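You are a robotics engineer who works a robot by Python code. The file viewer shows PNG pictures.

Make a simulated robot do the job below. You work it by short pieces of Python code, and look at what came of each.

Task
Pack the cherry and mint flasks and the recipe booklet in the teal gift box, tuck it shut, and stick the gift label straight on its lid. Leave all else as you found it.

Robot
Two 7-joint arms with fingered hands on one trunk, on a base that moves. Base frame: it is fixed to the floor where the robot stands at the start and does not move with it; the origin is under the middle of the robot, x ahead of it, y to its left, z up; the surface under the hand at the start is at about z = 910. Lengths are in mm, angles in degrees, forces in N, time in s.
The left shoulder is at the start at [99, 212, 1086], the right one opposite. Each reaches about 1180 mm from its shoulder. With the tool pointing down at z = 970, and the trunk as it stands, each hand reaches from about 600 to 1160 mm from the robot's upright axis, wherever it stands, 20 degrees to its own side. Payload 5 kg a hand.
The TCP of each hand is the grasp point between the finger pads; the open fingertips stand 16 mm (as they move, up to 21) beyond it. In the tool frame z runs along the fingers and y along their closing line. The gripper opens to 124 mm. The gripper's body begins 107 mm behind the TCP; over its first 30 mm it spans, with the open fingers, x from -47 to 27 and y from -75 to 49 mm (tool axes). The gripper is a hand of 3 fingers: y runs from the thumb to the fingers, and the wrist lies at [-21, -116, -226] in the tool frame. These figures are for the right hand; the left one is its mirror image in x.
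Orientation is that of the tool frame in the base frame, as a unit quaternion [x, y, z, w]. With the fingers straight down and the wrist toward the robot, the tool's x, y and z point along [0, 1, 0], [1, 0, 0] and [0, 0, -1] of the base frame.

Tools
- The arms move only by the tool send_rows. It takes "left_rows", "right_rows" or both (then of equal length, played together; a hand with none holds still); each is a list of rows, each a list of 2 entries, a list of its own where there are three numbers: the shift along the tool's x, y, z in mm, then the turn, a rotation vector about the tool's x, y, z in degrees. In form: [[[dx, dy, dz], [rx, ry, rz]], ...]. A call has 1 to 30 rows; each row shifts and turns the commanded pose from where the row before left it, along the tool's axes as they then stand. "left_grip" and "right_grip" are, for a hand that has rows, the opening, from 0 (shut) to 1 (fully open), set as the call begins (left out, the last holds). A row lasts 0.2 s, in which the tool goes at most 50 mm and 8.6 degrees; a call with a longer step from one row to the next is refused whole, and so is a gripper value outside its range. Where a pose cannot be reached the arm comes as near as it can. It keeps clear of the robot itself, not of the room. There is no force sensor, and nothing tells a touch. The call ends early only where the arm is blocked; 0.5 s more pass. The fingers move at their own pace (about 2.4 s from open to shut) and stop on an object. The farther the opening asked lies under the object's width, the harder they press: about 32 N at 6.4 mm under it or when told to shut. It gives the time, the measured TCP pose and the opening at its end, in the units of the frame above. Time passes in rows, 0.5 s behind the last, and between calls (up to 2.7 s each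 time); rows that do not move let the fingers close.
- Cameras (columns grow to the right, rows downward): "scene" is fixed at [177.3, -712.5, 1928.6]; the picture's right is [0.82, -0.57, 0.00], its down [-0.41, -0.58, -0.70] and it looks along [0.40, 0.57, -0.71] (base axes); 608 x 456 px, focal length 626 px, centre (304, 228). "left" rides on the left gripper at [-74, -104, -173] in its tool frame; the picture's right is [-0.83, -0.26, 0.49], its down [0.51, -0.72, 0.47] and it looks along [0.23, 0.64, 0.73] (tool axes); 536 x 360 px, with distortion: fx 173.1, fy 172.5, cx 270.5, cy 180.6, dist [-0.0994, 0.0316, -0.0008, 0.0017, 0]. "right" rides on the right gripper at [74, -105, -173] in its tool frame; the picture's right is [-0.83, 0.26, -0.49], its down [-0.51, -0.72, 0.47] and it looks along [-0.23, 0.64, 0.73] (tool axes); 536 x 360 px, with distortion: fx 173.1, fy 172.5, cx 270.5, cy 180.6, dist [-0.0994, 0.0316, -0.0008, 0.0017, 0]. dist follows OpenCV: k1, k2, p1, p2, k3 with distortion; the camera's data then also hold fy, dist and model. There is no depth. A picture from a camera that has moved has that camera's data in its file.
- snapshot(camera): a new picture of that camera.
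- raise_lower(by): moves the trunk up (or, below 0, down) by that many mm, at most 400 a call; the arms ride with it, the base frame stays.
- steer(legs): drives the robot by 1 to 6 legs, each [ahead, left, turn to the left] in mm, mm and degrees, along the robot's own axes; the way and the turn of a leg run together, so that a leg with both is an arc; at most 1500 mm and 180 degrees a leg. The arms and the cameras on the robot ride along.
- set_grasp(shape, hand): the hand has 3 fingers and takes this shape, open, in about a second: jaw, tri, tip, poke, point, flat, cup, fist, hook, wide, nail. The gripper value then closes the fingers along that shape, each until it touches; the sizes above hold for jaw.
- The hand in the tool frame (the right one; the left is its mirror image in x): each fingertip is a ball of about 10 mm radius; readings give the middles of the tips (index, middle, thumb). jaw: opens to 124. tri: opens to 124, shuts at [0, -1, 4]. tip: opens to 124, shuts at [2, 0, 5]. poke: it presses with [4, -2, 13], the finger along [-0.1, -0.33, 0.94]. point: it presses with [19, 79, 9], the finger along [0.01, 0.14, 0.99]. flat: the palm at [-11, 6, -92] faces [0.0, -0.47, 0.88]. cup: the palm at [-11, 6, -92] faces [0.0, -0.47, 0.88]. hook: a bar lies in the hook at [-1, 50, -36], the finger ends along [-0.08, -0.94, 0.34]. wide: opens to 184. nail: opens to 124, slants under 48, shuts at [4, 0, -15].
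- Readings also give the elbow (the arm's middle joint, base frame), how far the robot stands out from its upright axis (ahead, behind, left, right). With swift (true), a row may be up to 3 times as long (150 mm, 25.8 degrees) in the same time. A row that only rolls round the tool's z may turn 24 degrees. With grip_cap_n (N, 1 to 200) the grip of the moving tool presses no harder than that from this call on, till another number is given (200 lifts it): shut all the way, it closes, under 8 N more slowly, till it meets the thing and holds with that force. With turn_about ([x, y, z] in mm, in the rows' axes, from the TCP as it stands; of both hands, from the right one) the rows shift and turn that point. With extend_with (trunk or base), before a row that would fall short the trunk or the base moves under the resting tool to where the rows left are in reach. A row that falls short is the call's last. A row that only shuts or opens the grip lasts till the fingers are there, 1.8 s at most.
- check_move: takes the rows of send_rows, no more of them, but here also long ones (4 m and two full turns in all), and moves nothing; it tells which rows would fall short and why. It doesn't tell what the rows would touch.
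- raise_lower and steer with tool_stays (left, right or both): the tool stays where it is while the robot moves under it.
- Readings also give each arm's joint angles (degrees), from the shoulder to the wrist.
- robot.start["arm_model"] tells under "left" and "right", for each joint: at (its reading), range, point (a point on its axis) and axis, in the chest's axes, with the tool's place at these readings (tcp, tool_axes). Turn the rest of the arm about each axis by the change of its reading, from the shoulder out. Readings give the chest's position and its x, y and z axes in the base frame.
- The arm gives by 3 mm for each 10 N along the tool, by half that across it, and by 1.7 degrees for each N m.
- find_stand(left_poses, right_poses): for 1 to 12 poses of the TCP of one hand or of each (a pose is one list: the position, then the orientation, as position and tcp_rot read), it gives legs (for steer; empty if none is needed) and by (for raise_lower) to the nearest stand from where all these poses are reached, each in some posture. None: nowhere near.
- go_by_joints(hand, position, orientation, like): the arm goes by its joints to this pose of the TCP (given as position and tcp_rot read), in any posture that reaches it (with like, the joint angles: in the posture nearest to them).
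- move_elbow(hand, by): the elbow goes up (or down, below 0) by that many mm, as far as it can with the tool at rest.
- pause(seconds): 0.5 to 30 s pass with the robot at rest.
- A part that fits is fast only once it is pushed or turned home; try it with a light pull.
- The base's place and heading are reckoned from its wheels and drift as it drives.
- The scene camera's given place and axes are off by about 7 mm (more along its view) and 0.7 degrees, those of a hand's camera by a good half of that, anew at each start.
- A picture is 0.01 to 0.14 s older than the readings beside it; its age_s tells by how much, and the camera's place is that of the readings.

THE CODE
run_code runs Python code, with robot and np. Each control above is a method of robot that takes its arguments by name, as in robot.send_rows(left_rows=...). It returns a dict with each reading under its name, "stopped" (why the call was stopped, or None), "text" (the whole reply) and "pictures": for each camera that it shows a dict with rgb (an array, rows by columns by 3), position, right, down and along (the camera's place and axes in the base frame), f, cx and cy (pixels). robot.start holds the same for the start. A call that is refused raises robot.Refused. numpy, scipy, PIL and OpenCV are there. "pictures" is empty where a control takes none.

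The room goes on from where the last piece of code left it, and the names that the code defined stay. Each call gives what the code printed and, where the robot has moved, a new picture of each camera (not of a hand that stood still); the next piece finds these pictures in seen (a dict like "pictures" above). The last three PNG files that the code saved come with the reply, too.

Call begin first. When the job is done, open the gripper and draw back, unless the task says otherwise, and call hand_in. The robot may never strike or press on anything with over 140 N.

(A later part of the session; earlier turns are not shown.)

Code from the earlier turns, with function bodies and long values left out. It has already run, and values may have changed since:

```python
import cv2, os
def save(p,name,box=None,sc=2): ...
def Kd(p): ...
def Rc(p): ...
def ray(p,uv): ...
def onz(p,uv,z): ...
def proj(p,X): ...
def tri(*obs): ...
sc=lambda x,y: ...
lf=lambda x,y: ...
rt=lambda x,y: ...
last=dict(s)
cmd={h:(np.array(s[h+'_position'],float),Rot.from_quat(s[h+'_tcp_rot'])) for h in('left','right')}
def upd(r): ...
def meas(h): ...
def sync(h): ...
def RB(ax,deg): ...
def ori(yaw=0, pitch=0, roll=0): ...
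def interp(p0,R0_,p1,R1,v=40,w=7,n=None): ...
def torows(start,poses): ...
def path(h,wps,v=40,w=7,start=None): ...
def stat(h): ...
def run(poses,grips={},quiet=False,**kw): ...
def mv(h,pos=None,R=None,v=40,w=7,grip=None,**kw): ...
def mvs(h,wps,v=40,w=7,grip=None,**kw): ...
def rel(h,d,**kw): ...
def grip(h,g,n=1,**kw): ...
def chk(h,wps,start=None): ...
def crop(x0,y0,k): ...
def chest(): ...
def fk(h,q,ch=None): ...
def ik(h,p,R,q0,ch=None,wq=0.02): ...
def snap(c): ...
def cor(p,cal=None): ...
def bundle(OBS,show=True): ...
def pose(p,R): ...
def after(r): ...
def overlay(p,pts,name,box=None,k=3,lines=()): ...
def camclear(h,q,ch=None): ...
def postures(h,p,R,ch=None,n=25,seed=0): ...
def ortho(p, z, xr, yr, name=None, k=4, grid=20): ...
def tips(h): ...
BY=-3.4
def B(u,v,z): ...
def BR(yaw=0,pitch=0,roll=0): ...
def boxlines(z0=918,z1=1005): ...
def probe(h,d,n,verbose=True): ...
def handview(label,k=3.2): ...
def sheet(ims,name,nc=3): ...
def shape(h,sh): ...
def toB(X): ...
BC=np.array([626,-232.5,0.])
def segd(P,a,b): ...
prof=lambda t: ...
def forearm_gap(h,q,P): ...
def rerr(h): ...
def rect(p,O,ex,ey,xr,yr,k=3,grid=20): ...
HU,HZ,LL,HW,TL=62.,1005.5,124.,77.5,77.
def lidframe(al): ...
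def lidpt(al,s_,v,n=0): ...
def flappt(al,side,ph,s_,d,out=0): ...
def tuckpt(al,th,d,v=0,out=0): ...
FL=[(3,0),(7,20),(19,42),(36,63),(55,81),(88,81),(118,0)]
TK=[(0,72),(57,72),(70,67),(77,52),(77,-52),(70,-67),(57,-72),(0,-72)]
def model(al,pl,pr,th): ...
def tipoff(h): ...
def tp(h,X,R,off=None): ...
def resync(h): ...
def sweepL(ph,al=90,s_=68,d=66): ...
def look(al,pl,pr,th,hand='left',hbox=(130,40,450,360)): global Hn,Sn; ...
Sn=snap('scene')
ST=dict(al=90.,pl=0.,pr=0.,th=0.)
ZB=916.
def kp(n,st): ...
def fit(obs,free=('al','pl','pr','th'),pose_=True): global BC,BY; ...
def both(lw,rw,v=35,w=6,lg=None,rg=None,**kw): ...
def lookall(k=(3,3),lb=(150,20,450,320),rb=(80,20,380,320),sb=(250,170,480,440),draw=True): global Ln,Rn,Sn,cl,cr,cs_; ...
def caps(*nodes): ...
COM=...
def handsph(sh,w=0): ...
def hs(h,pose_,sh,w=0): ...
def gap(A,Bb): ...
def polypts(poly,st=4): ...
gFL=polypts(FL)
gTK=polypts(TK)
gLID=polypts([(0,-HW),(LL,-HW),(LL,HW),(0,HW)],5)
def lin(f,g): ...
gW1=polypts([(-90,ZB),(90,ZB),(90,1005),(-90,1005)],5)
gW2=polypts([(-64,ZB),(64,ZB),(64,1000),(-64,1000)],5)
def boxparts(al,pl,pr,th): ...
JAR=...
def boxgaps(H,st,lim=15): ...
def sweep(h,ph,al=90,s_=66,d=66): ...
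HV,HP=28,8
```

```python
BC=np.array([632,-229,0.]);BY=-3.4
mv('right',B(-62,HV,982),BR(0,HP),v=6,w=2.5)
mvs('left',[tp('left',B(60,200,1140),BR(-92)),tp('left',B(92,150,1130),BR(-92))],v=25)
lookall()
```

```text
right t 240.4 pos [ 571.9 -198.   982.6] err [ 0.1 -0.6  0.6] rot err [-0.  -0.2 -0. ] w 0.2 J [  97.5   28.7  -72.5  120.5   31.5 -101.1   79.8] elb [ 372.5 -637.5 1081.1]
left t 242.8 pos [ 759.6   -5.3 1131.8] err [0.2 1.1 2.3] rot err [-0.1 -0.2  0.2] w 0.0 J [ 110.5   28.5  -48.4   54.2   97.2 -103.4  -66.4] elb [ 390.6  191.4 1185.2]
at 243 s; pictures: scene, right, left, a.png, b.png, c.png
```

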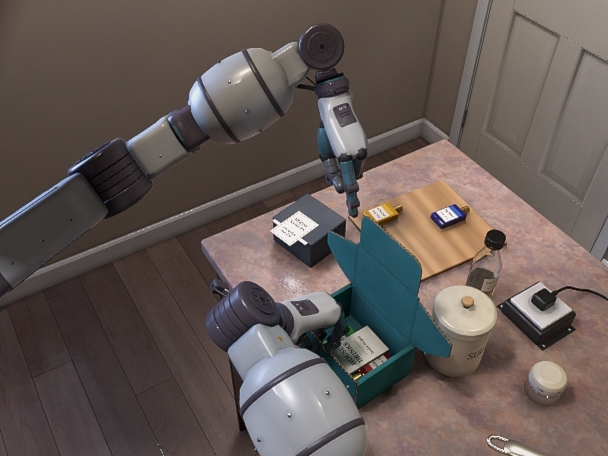

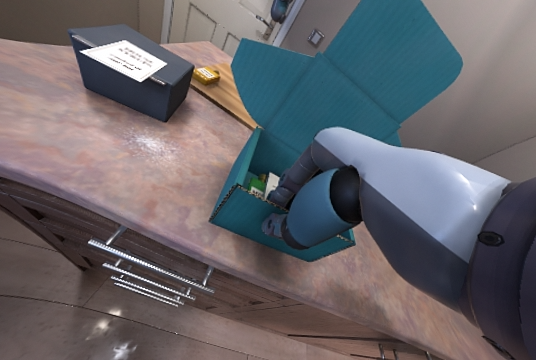

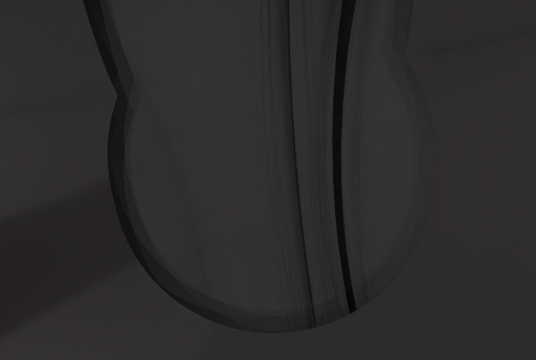

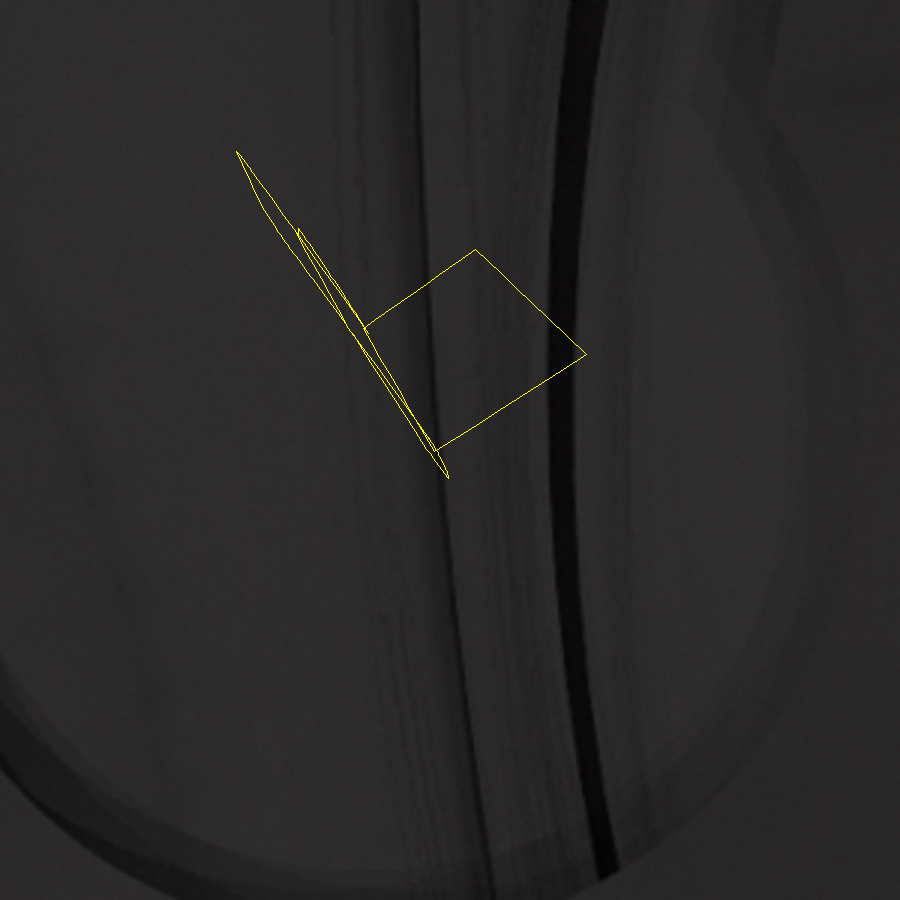

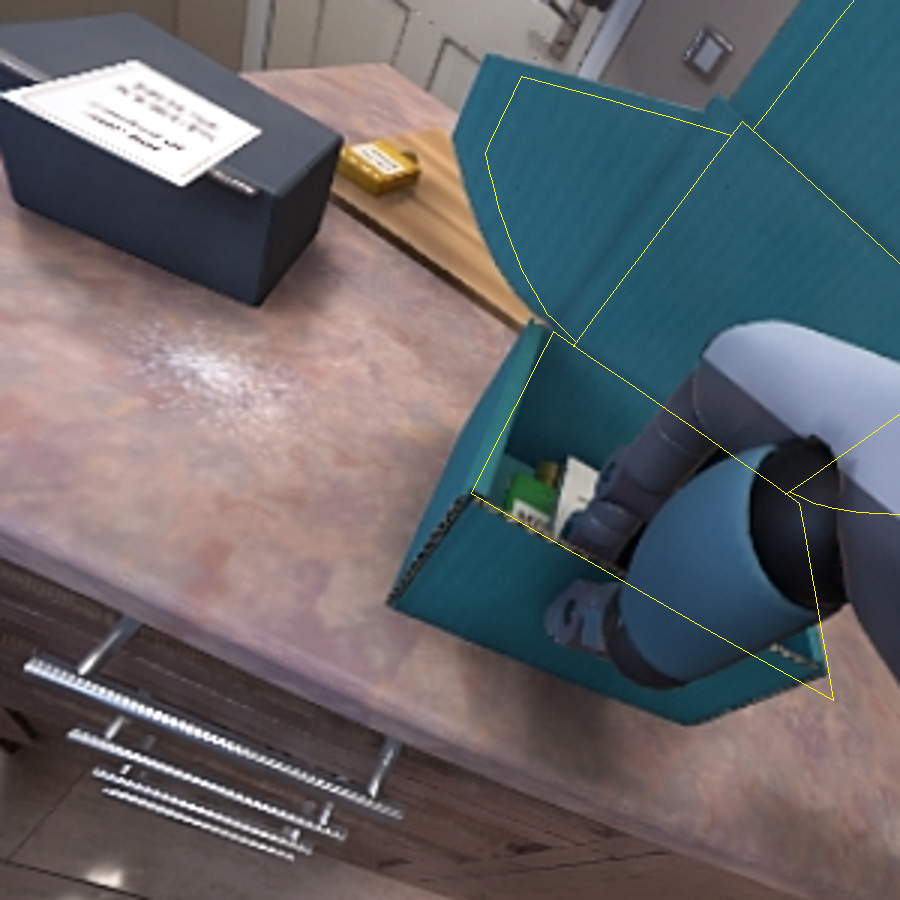

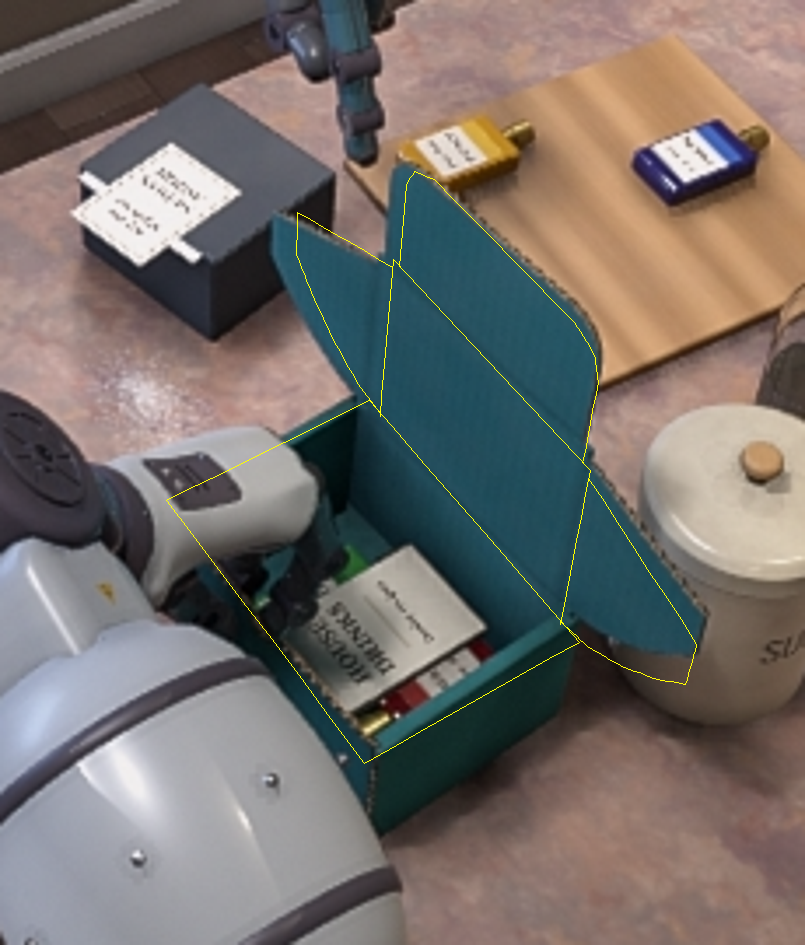

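```python
print(last['right_fingertips'])
def sweep(h,ph,al=90,s_=66,d=66):
    sg=1 if h=='left' else -1
    return tp(h,B(*flappt(al,sg,ph,s_,d,12)),BR(sg*(-80+max(0,ph-80)*0.1),np.interp(ph,[0,90],[14,5])))
for ph in(-10,0,45,90,130,145):
    P=sweep('left',ph);q,e,a=ik('left',*P,last['left_joint angles']);HL=hs('left',P,'point')
    print(ph,q,camclear('left',q),gap(HL,hs('right',cmd['right'],'jaw')),boxgaps(HL,dict(al=90,pl=max(ph,0),pr=0,th=0)))
mv('left',*tp('left',B(95,150,1130),sweep('left',0)[1]))
mv('right',None,BR(-6,HP),w=2);print(last['right_fingertips'])
mv('right',None,BR(0,HP),w=2);print(last['right_fingertips'])
rel('right',[0,0,-5],v=2);print(last['right_fingertips'])
lookall()
```

```text
[[7.1, 4.1, 4.8], [-15.5, 8.1, 3.7], [-0.3, -11.6, 3.5]]
-10 [ 96.3  39.7 -43.4  81.5  90.3 -83.3 -54.7] (84, 70) (129, 'index', 'body') [(4, 'index', 'flapL')]
0 [ 95.5  40.9 -42.9  83.7  90.7 -83.2 -53.9] (84, 71) (124, 'index', 'body') [(-5, 'index', 'flapL')]
45 [ 94.   43.6 -42.8  90.4  93.2 -85.5 -47.3] (81, 74) (86, 'index', 'body') [(0, 'index', 'flapL')]
90 [ 94.1  42.2 -44.1  94.4  93.4 -86.7 -38.9] (74, 81) (36, 'index', 'body') [(2, 'index', 'flapL')]
130 [ 93.9  39.  -44.6  96.7  88.7 -84.8 -31.2] (64, 89) (11, 'index', 'body') [(2, 'index', 'flapL')]
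145 [ 94.2  37.4 -44.9  96.   86.9 -84.4 -29.3] (61, 91) (19, 'index', 'body') [(10, 'middle', 'lid'), (2, 'index', 'flapL'), (9, 'body', 'tuck')]
left t 243.8 pos [ 745.    -2.  1131.6] err [-0.5  0.7  0.9] rot err [ 0.1 -0.2  0.2] w 0.0 J [102.   38.6 -43.7  77.7  91.7 -86.7 -54.5] elb [ 340.2  266.9 1136.9]
right t 244.8 pos [ 572.1 -197.   982. ] err [0.3 0.4 0. ] rot err [ 0.  -0.4  0.3] w 0.2 J [  98.1   27.1  -72.7  120.    30.6 -105.5   84.8] elb [ 376.1 -622.7 1078.9]
[[7.1, 4.1, 4.8], [-16.5, 9.2, 5.5], [-0.3, -11.6, 3.5]]
right t 245.9 pos [ 572.3 -199.4  982.4] err [ 0.5 -2.   0.4] rot err [ 0.1 -0.1 -0.2] w 0.2 J [  98.1   28.8  -72.5  120.6   31.8 -101.3   80.1] elb [ 371.4 -636.9 1082.4]
[[7.1, 4.1, 4.8], [-16.2, 8.6, 4.1], [-0.3, -11.6, 3.5]]
right t 246.7 pos [ 572.5 -199.   981.9] err [ 0.7 -1.6  4.9] rot err [ 0.2 -0.1  0. ] w 0.2 J [  98.    28.8  -72.5  120.6   31.6 -101.1   80.1] elb [ 373.5 -638.2 1077.6]
[[7.1, 4.1, 4.8], [-16.2, 8.6, 4.1], [-1.5, -10.3, 3.3]]
at 247 s; pictures: scene, left, a.png, b.png, c.png
```

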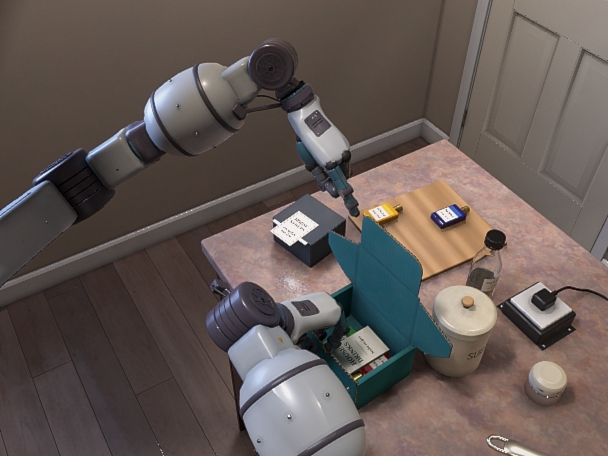

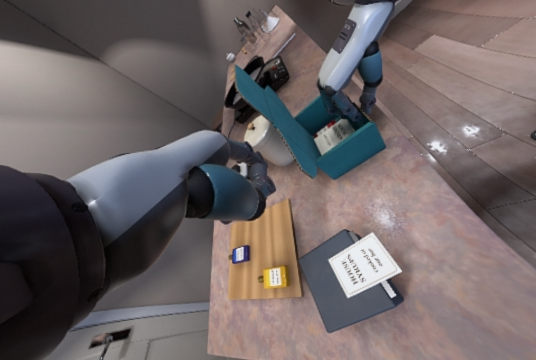

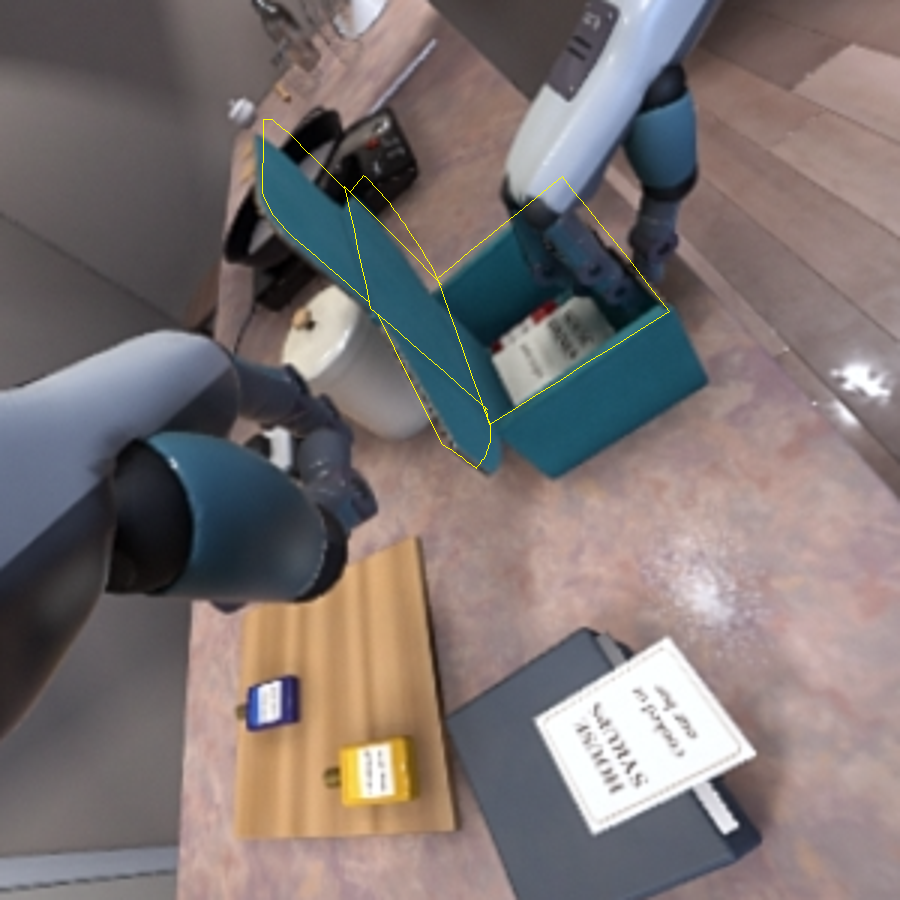

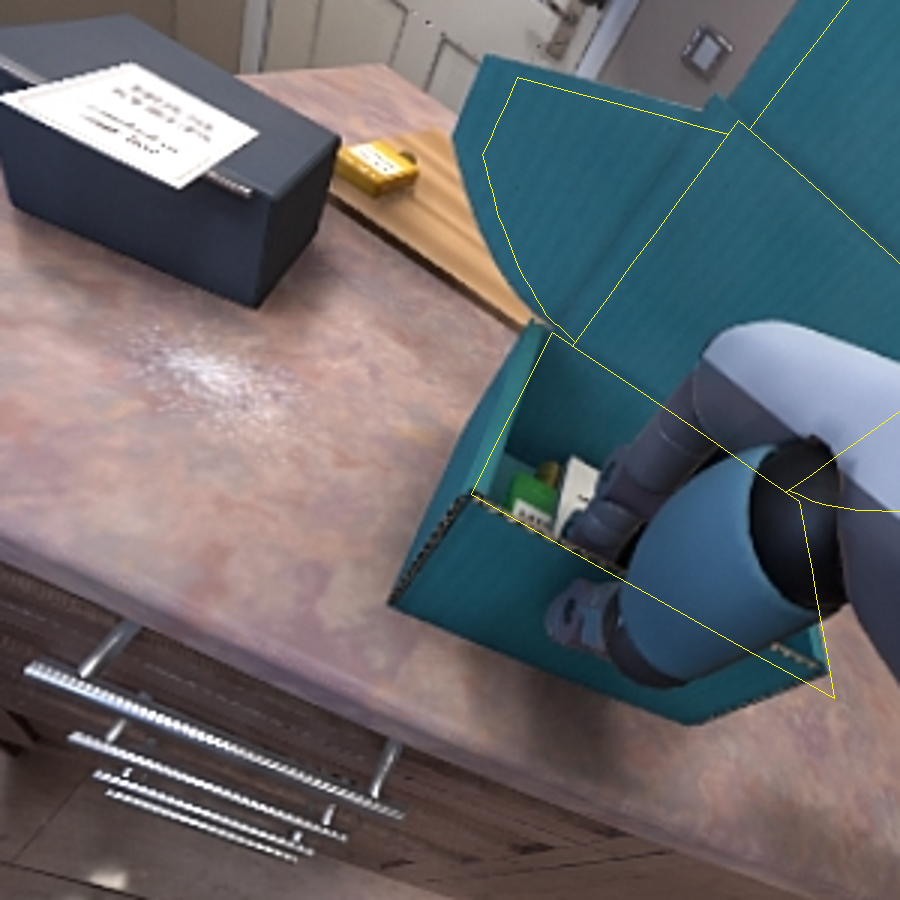

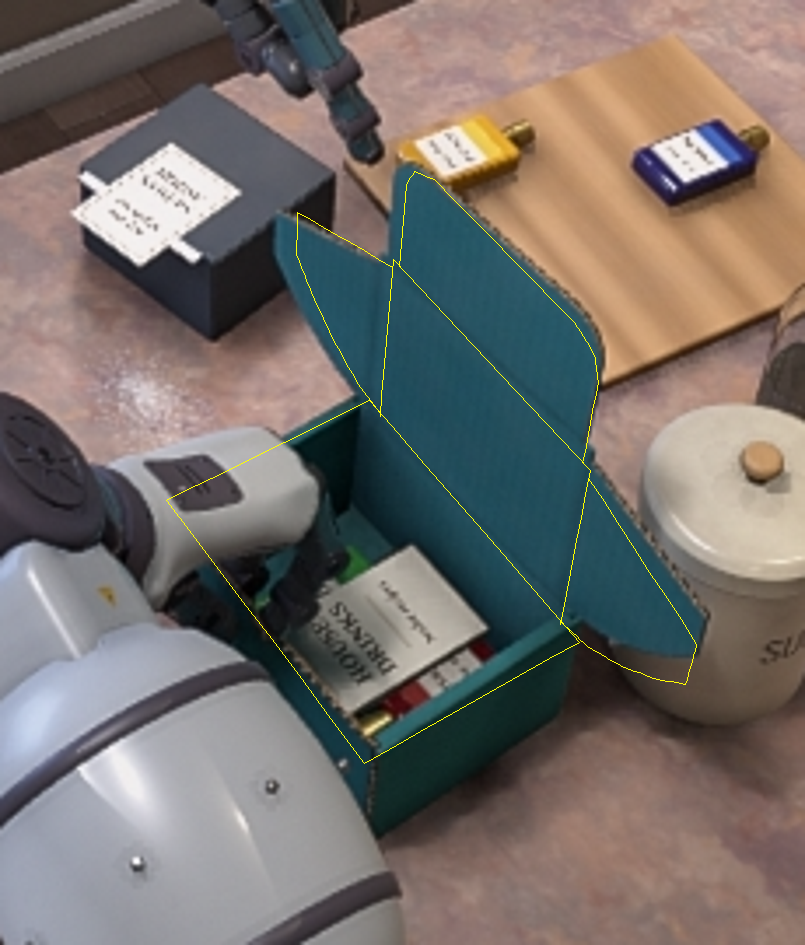

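```python
ST.update(al=90,pl=0,pr=0)
fit([(Sn,'FRt',cs_(377,757)),(Sn,'FRb',cs_(372,838)),(Sn,'RRt',cs_(585,627)),(Sn,'fL1',cs_(274,212)),(Sn,'fR1',cs_(708,611)),(Sn,'fR2',cs_(698,655)),(Sn,'lidR',cs_(594,448)),
     (Ln,'FLt',cl(677,313)),(Ln,'FLb',cl(709,380)),(Ln,'RLb',cl(555,478))],('al',))
P=sweep('left',-14)
mvs('left',[(P[0]+[0,0,55],P[1]),P+(12,)]+[sweep('left',p)+(7,) for p in(-5,10,20,30,40)])
stat('right');ST['pl']=40
lookall()
```

```text
box [ 635.2 -224.8    0. ] 1.0 {'al': np.float64(89.5), 'pl': 0, 'pr': 0, 'th': 0.0} res [2.  2.5 2.3 1.6 0.8 0.5 0.4 2.6 0.5 0.2]
left t 250.6 pos [ 665.5   -4.2 1072.1] err [0.6 1.6 0.2] rot err [-0.  -0.1  0. ] w 119.2 J [ 92.9  46.5 -43.6  93.7  92.  -82.1 -43. ] elb [ 282.8  316.7 1102.5]
right t 250.6 pos [ 571.2 -198.1  980.5] err [-0.6 -0.7  3.5] rot err [ 0.1 -0.3 -0. ] w 0.2 J [  97.7   28.7  -72.8  120.5   31.4 -101.1   80.2] elb [ 370.5 -636.2 1081.7]
at 251 s; pictures: scene, left, a.png, b.png, c.png
```

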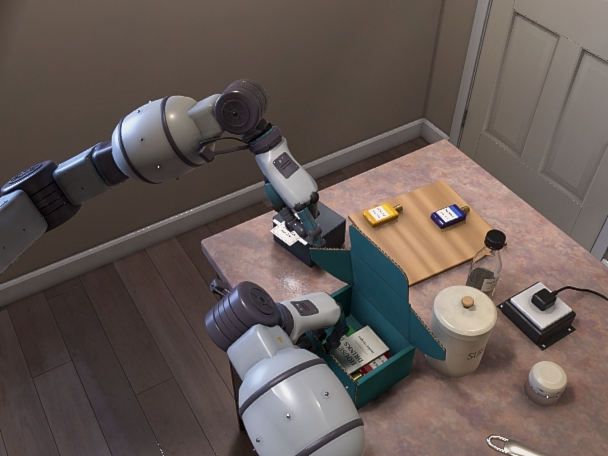

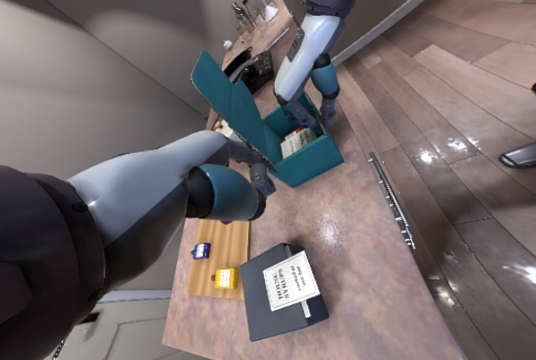

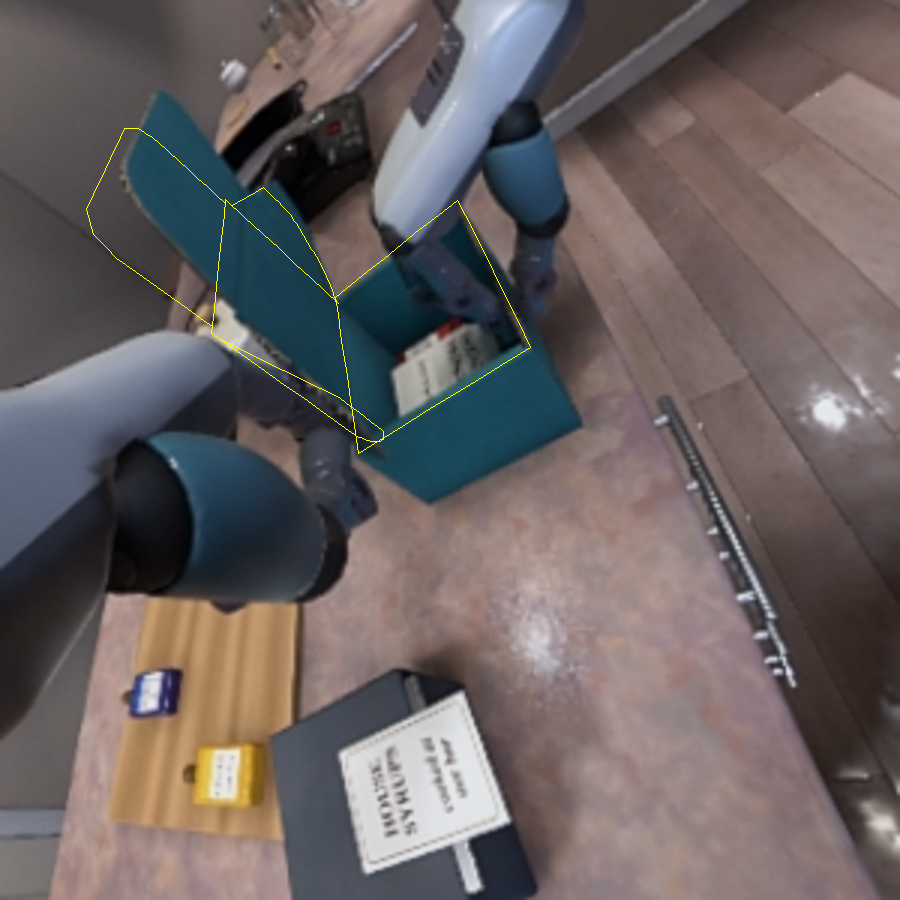

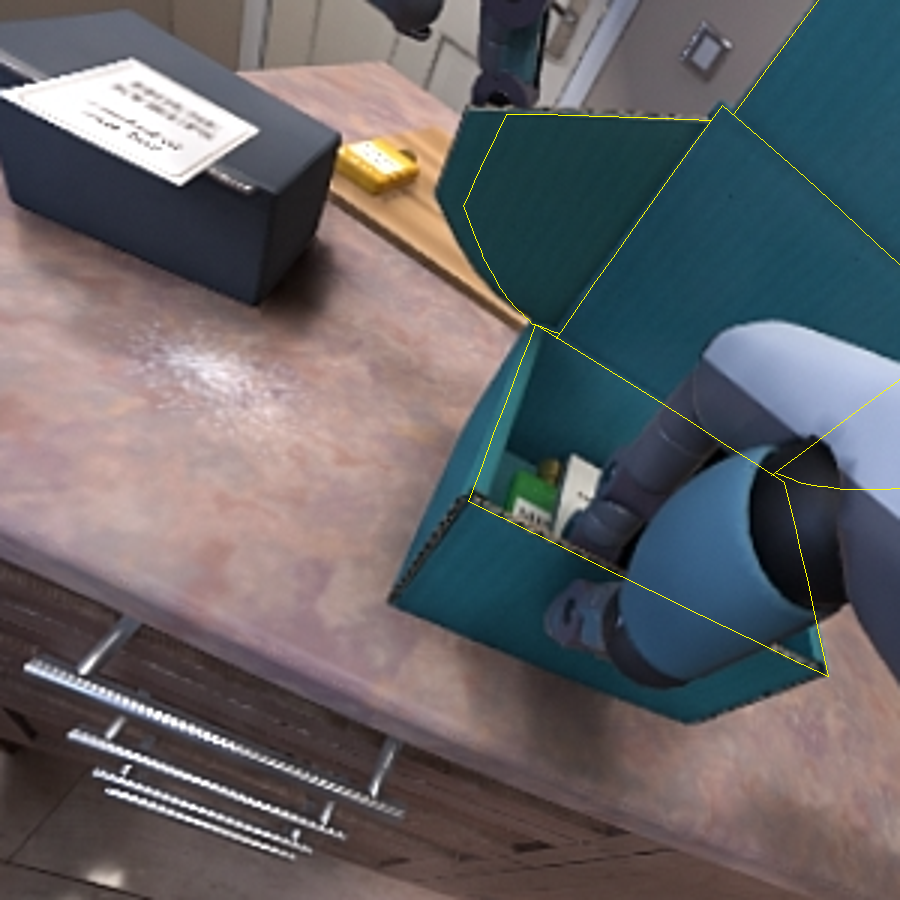

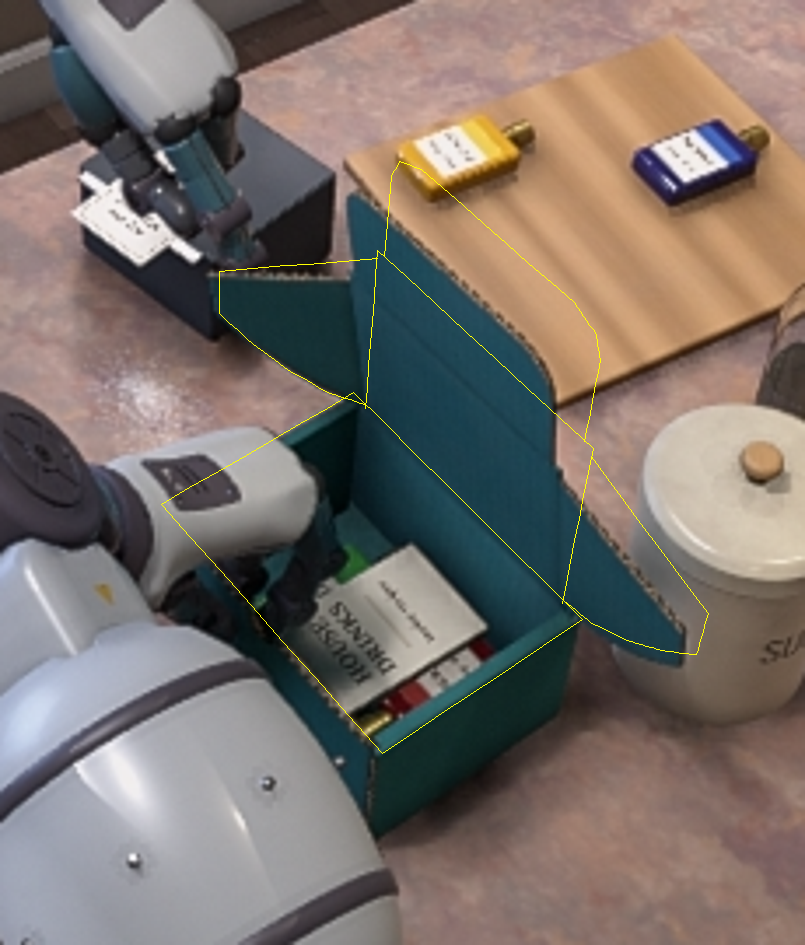

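```python
fit([(Sn,'fL1',cs_(211,272)),(Sn,'fR1',cs_(686,626)),(Sn,'fR2',cs_(683,664)),(Sn,'lidR',cs_(556,468))],('al','pl'),False)
mvs('left',[sweep('left',p,al,62,66)+(7,) for p,al in((45,82),(60,82),(75,83),(90,84),(100,85))])
ST.update(pl=100,al=85)
lookall()
```

```text
box [ 635.2 -224.8    0. ] 1.0 {'al': np.float64(80.7), 'pl': np.float64(29.2), 'pr': 0, 'th': 0.0} res [0.6 1.2 0.1 1.8]
left t 253.9 pos [ 624.3  -64.2 1061.7] err [0.2 0.2 0.6] rot err [-0.2 -0.3 -0.1] w 119.2 J [ 92.1  44.5 -45.   99.9  90.7 -82.5 -31.8] elb [ 293.7  303.  1092.9]
at 254 s; pictures: scene, left, a.png, b.png, c.png
```

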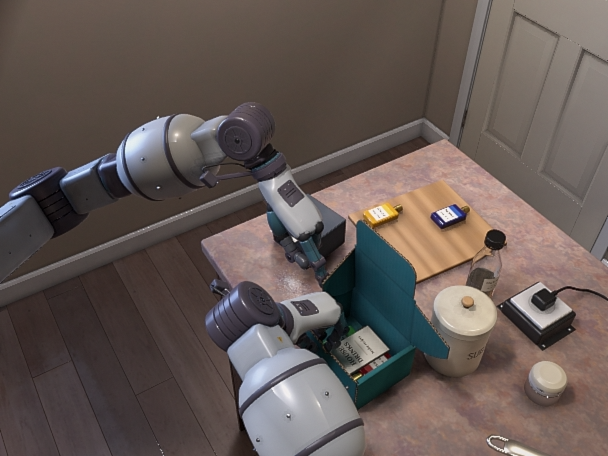

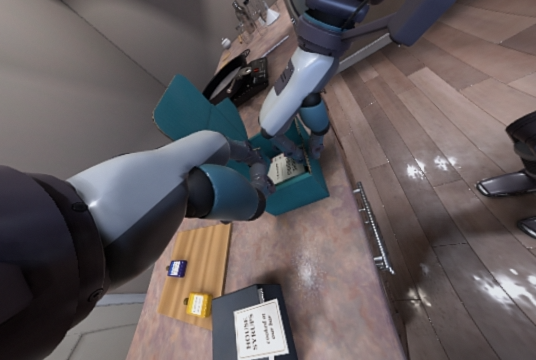

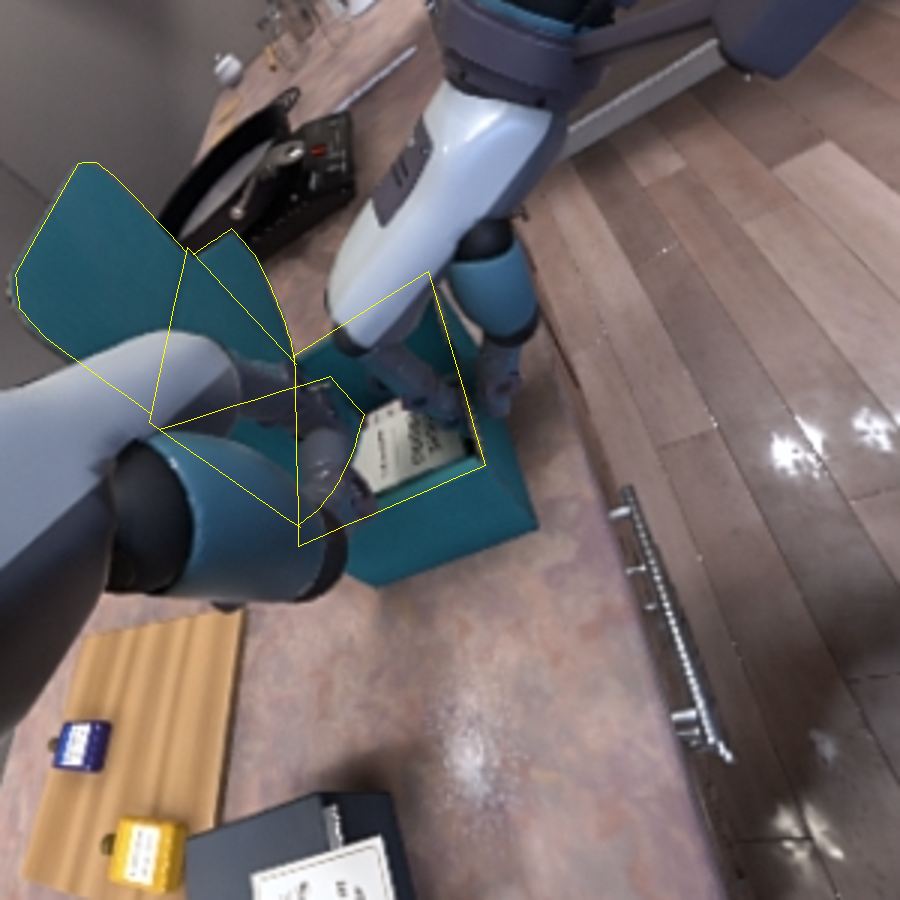

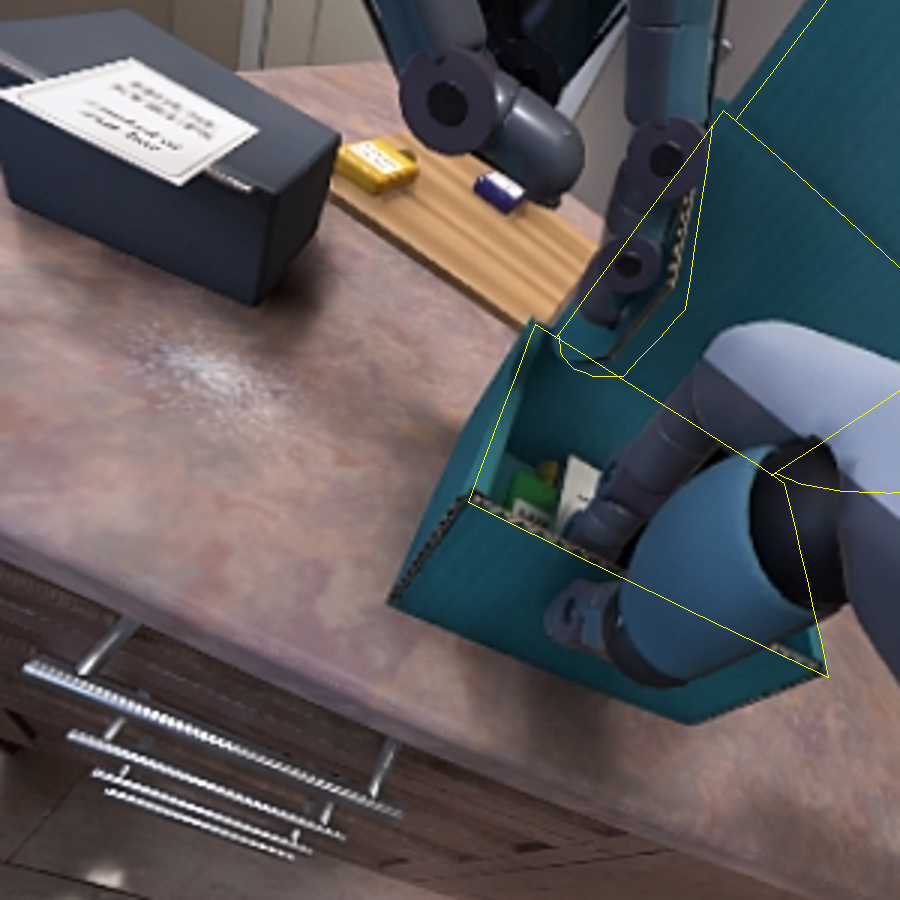

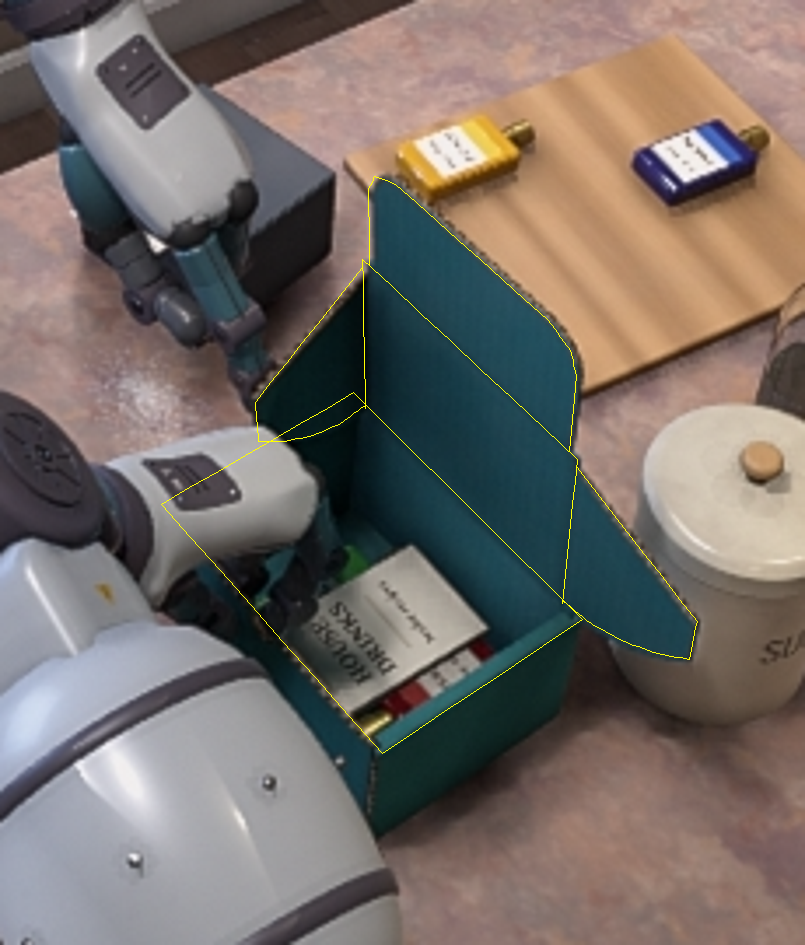

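```python
mvs('left',[sweep('left',p,85,62,66)+(10,) for p in(90,75,60,45)])
ST.update(pl=75,al=85)
lookall()
```

```text
left t 256.5 pos [ 655.2  -10.5 1065.5] err [ 0.4 -1.4  1.2] rot err [-0.  -0.1 -0.2] w 119.2 J [ 92.4  47.  -43.7  95.4  92.3 -81.9 -42.1] elb [ 278.1  319.2 1095.8]
at 257 s; pictures: scene, left, a.png, b.png, c.png
```

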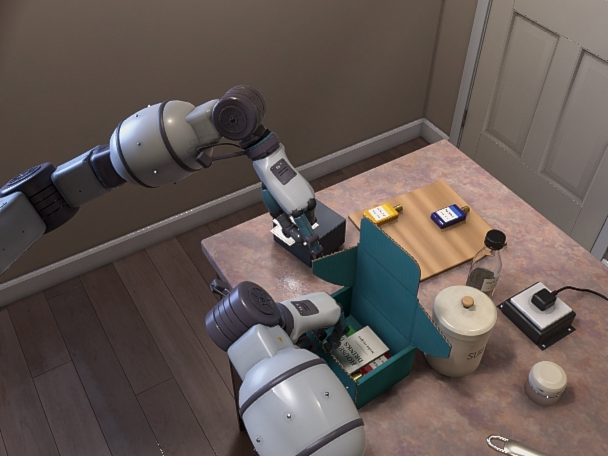

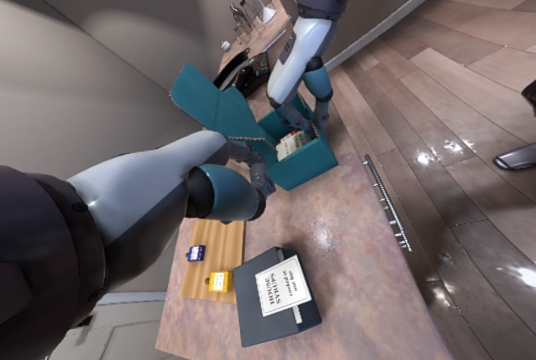

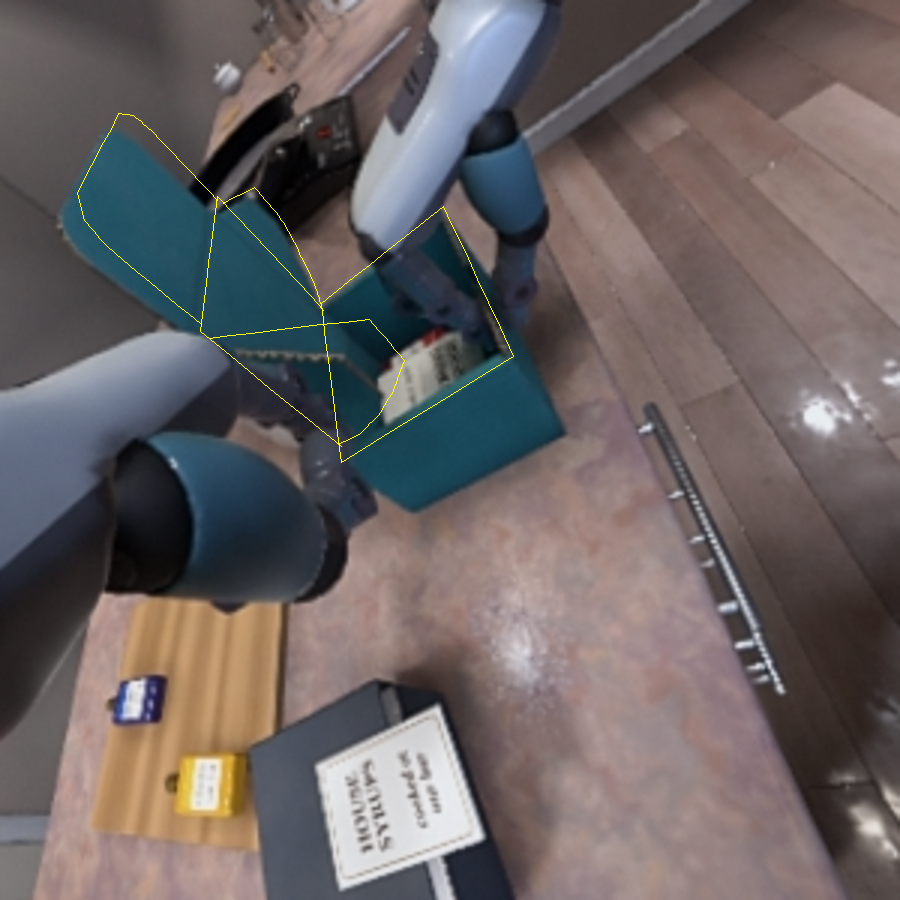

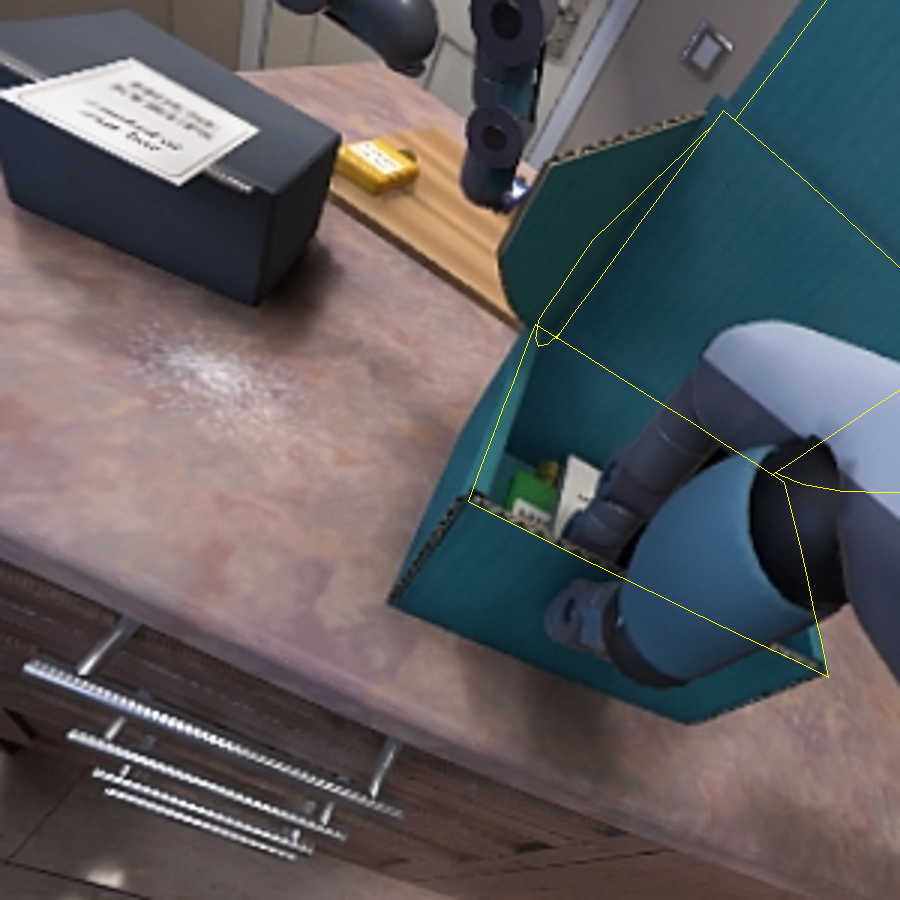

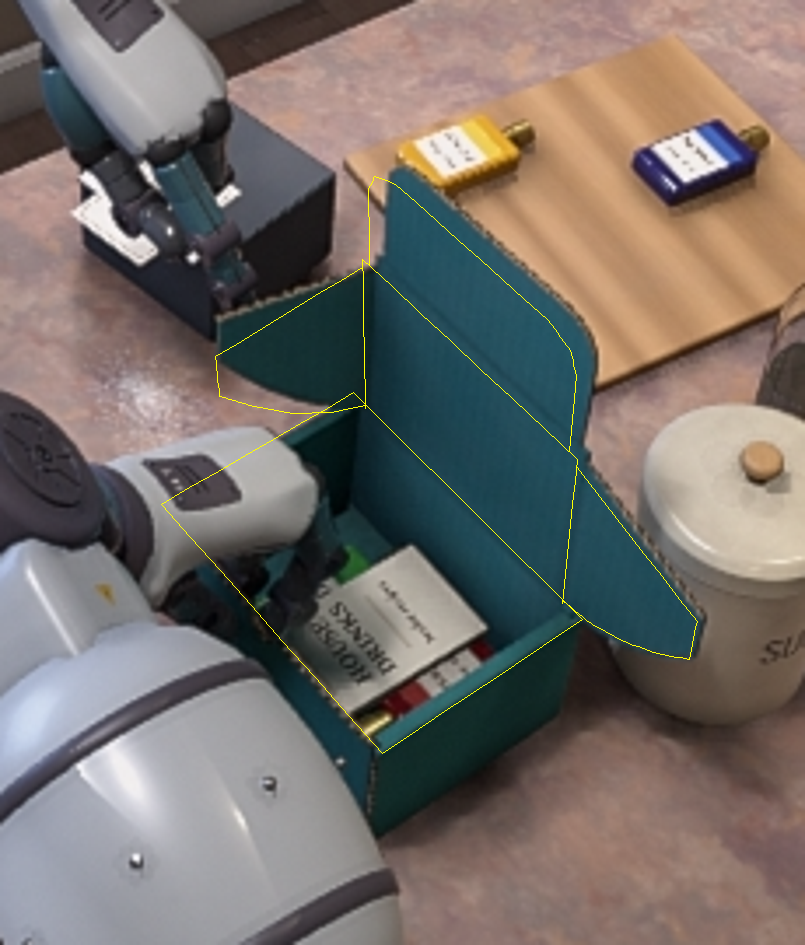

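```python
fit([(Sn,'fL1',cs_(215,315)),(Sn,'fR1',cs_(705,616)),(Sn,'fR2',cs_(696,657)),(Sn,'lidR',cs_(588,452)),(Ln,'fL1',cl(345,356))],('al','pl'),False)
seq=((60,88),(80,88),(100,88),(115,90),(125,92),(135,94))
for ph,al in seq:
    P=sweep('left',ph,al,62,64);HL=hs('left',P,'point');print(ph,gap(HL,hs('right',meas('right'),'jaw')),boxgaps(HL,dict(al=al,pl=ph,pr=0,th=0)))
mvs('left',[sweep('left',p,al,62,64)+(7,) for p,al in seq])
ST.update(pl=135,al=94);S_a=snap('scene');R_a=snap('right')
overlay(S_a,{},'d.png',(300,190,460,400),4,model(**ST))
mvs('left',[sweep('left',p,90,62,66)+(10,) for p in(120,100,80,65)])
ST.update(pl=90,al=90)
Ln=snap('left');Rn=snap('right');Sn=snap('scene')
overlay(Ln,{},'a.png',(150,20,450,320),3,model(**ST));overlay(Sn,{},'c.png',(250,170,480,440),3.5,model(**ST))
```

```text
box [ 635.2 -224.8    0. ] 1.0 {'al': np.float64(88.3), 'pl': np.float64(59.7), 'pr': 0, 'th': 0.0} res [0.5 0.1 0.7 0.4 0.2]
60 (72, 'index', 'body') [(2, 'index', 'flapL')]
80 (50, 'index', 'body') [(2, 'index', 'flapL')]
100 (28, 'index', 'body') [(2, 'index', 'flapL')]
115 (17, 'index', 'body') [(2, 'index', 'flapL')]
125 (16, 'index', 'body') [(2, 'index', 'flapL')]
135 (20, 'index', 'body') [(2, 'index', 'flapL')]
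left t 260.6 pos [ 642.7 -102.7 1070.6] err [-0.  -1.5  0.3] rot err [-0.  -0.2 -0.2] w 119.2 J [ 95.   40.8 -47.4  98.2  87.4 -81.4 -26.3] elb [ 317.9  277.8 1095.7]
left t 263.0 pos [ 643.6  -26.3 1068.8] err [-0.2 -0.6  1.2] rot err [-0.1 -0.3 -0.2] w 119.2 J [ 92.7  46.  -43.7  96.4  92.4 -83.3 -39.1] elb [ 285.1  311.8 1094.1]
at 263 s; pictures: scene, left, d.png, a.png, c.png
```

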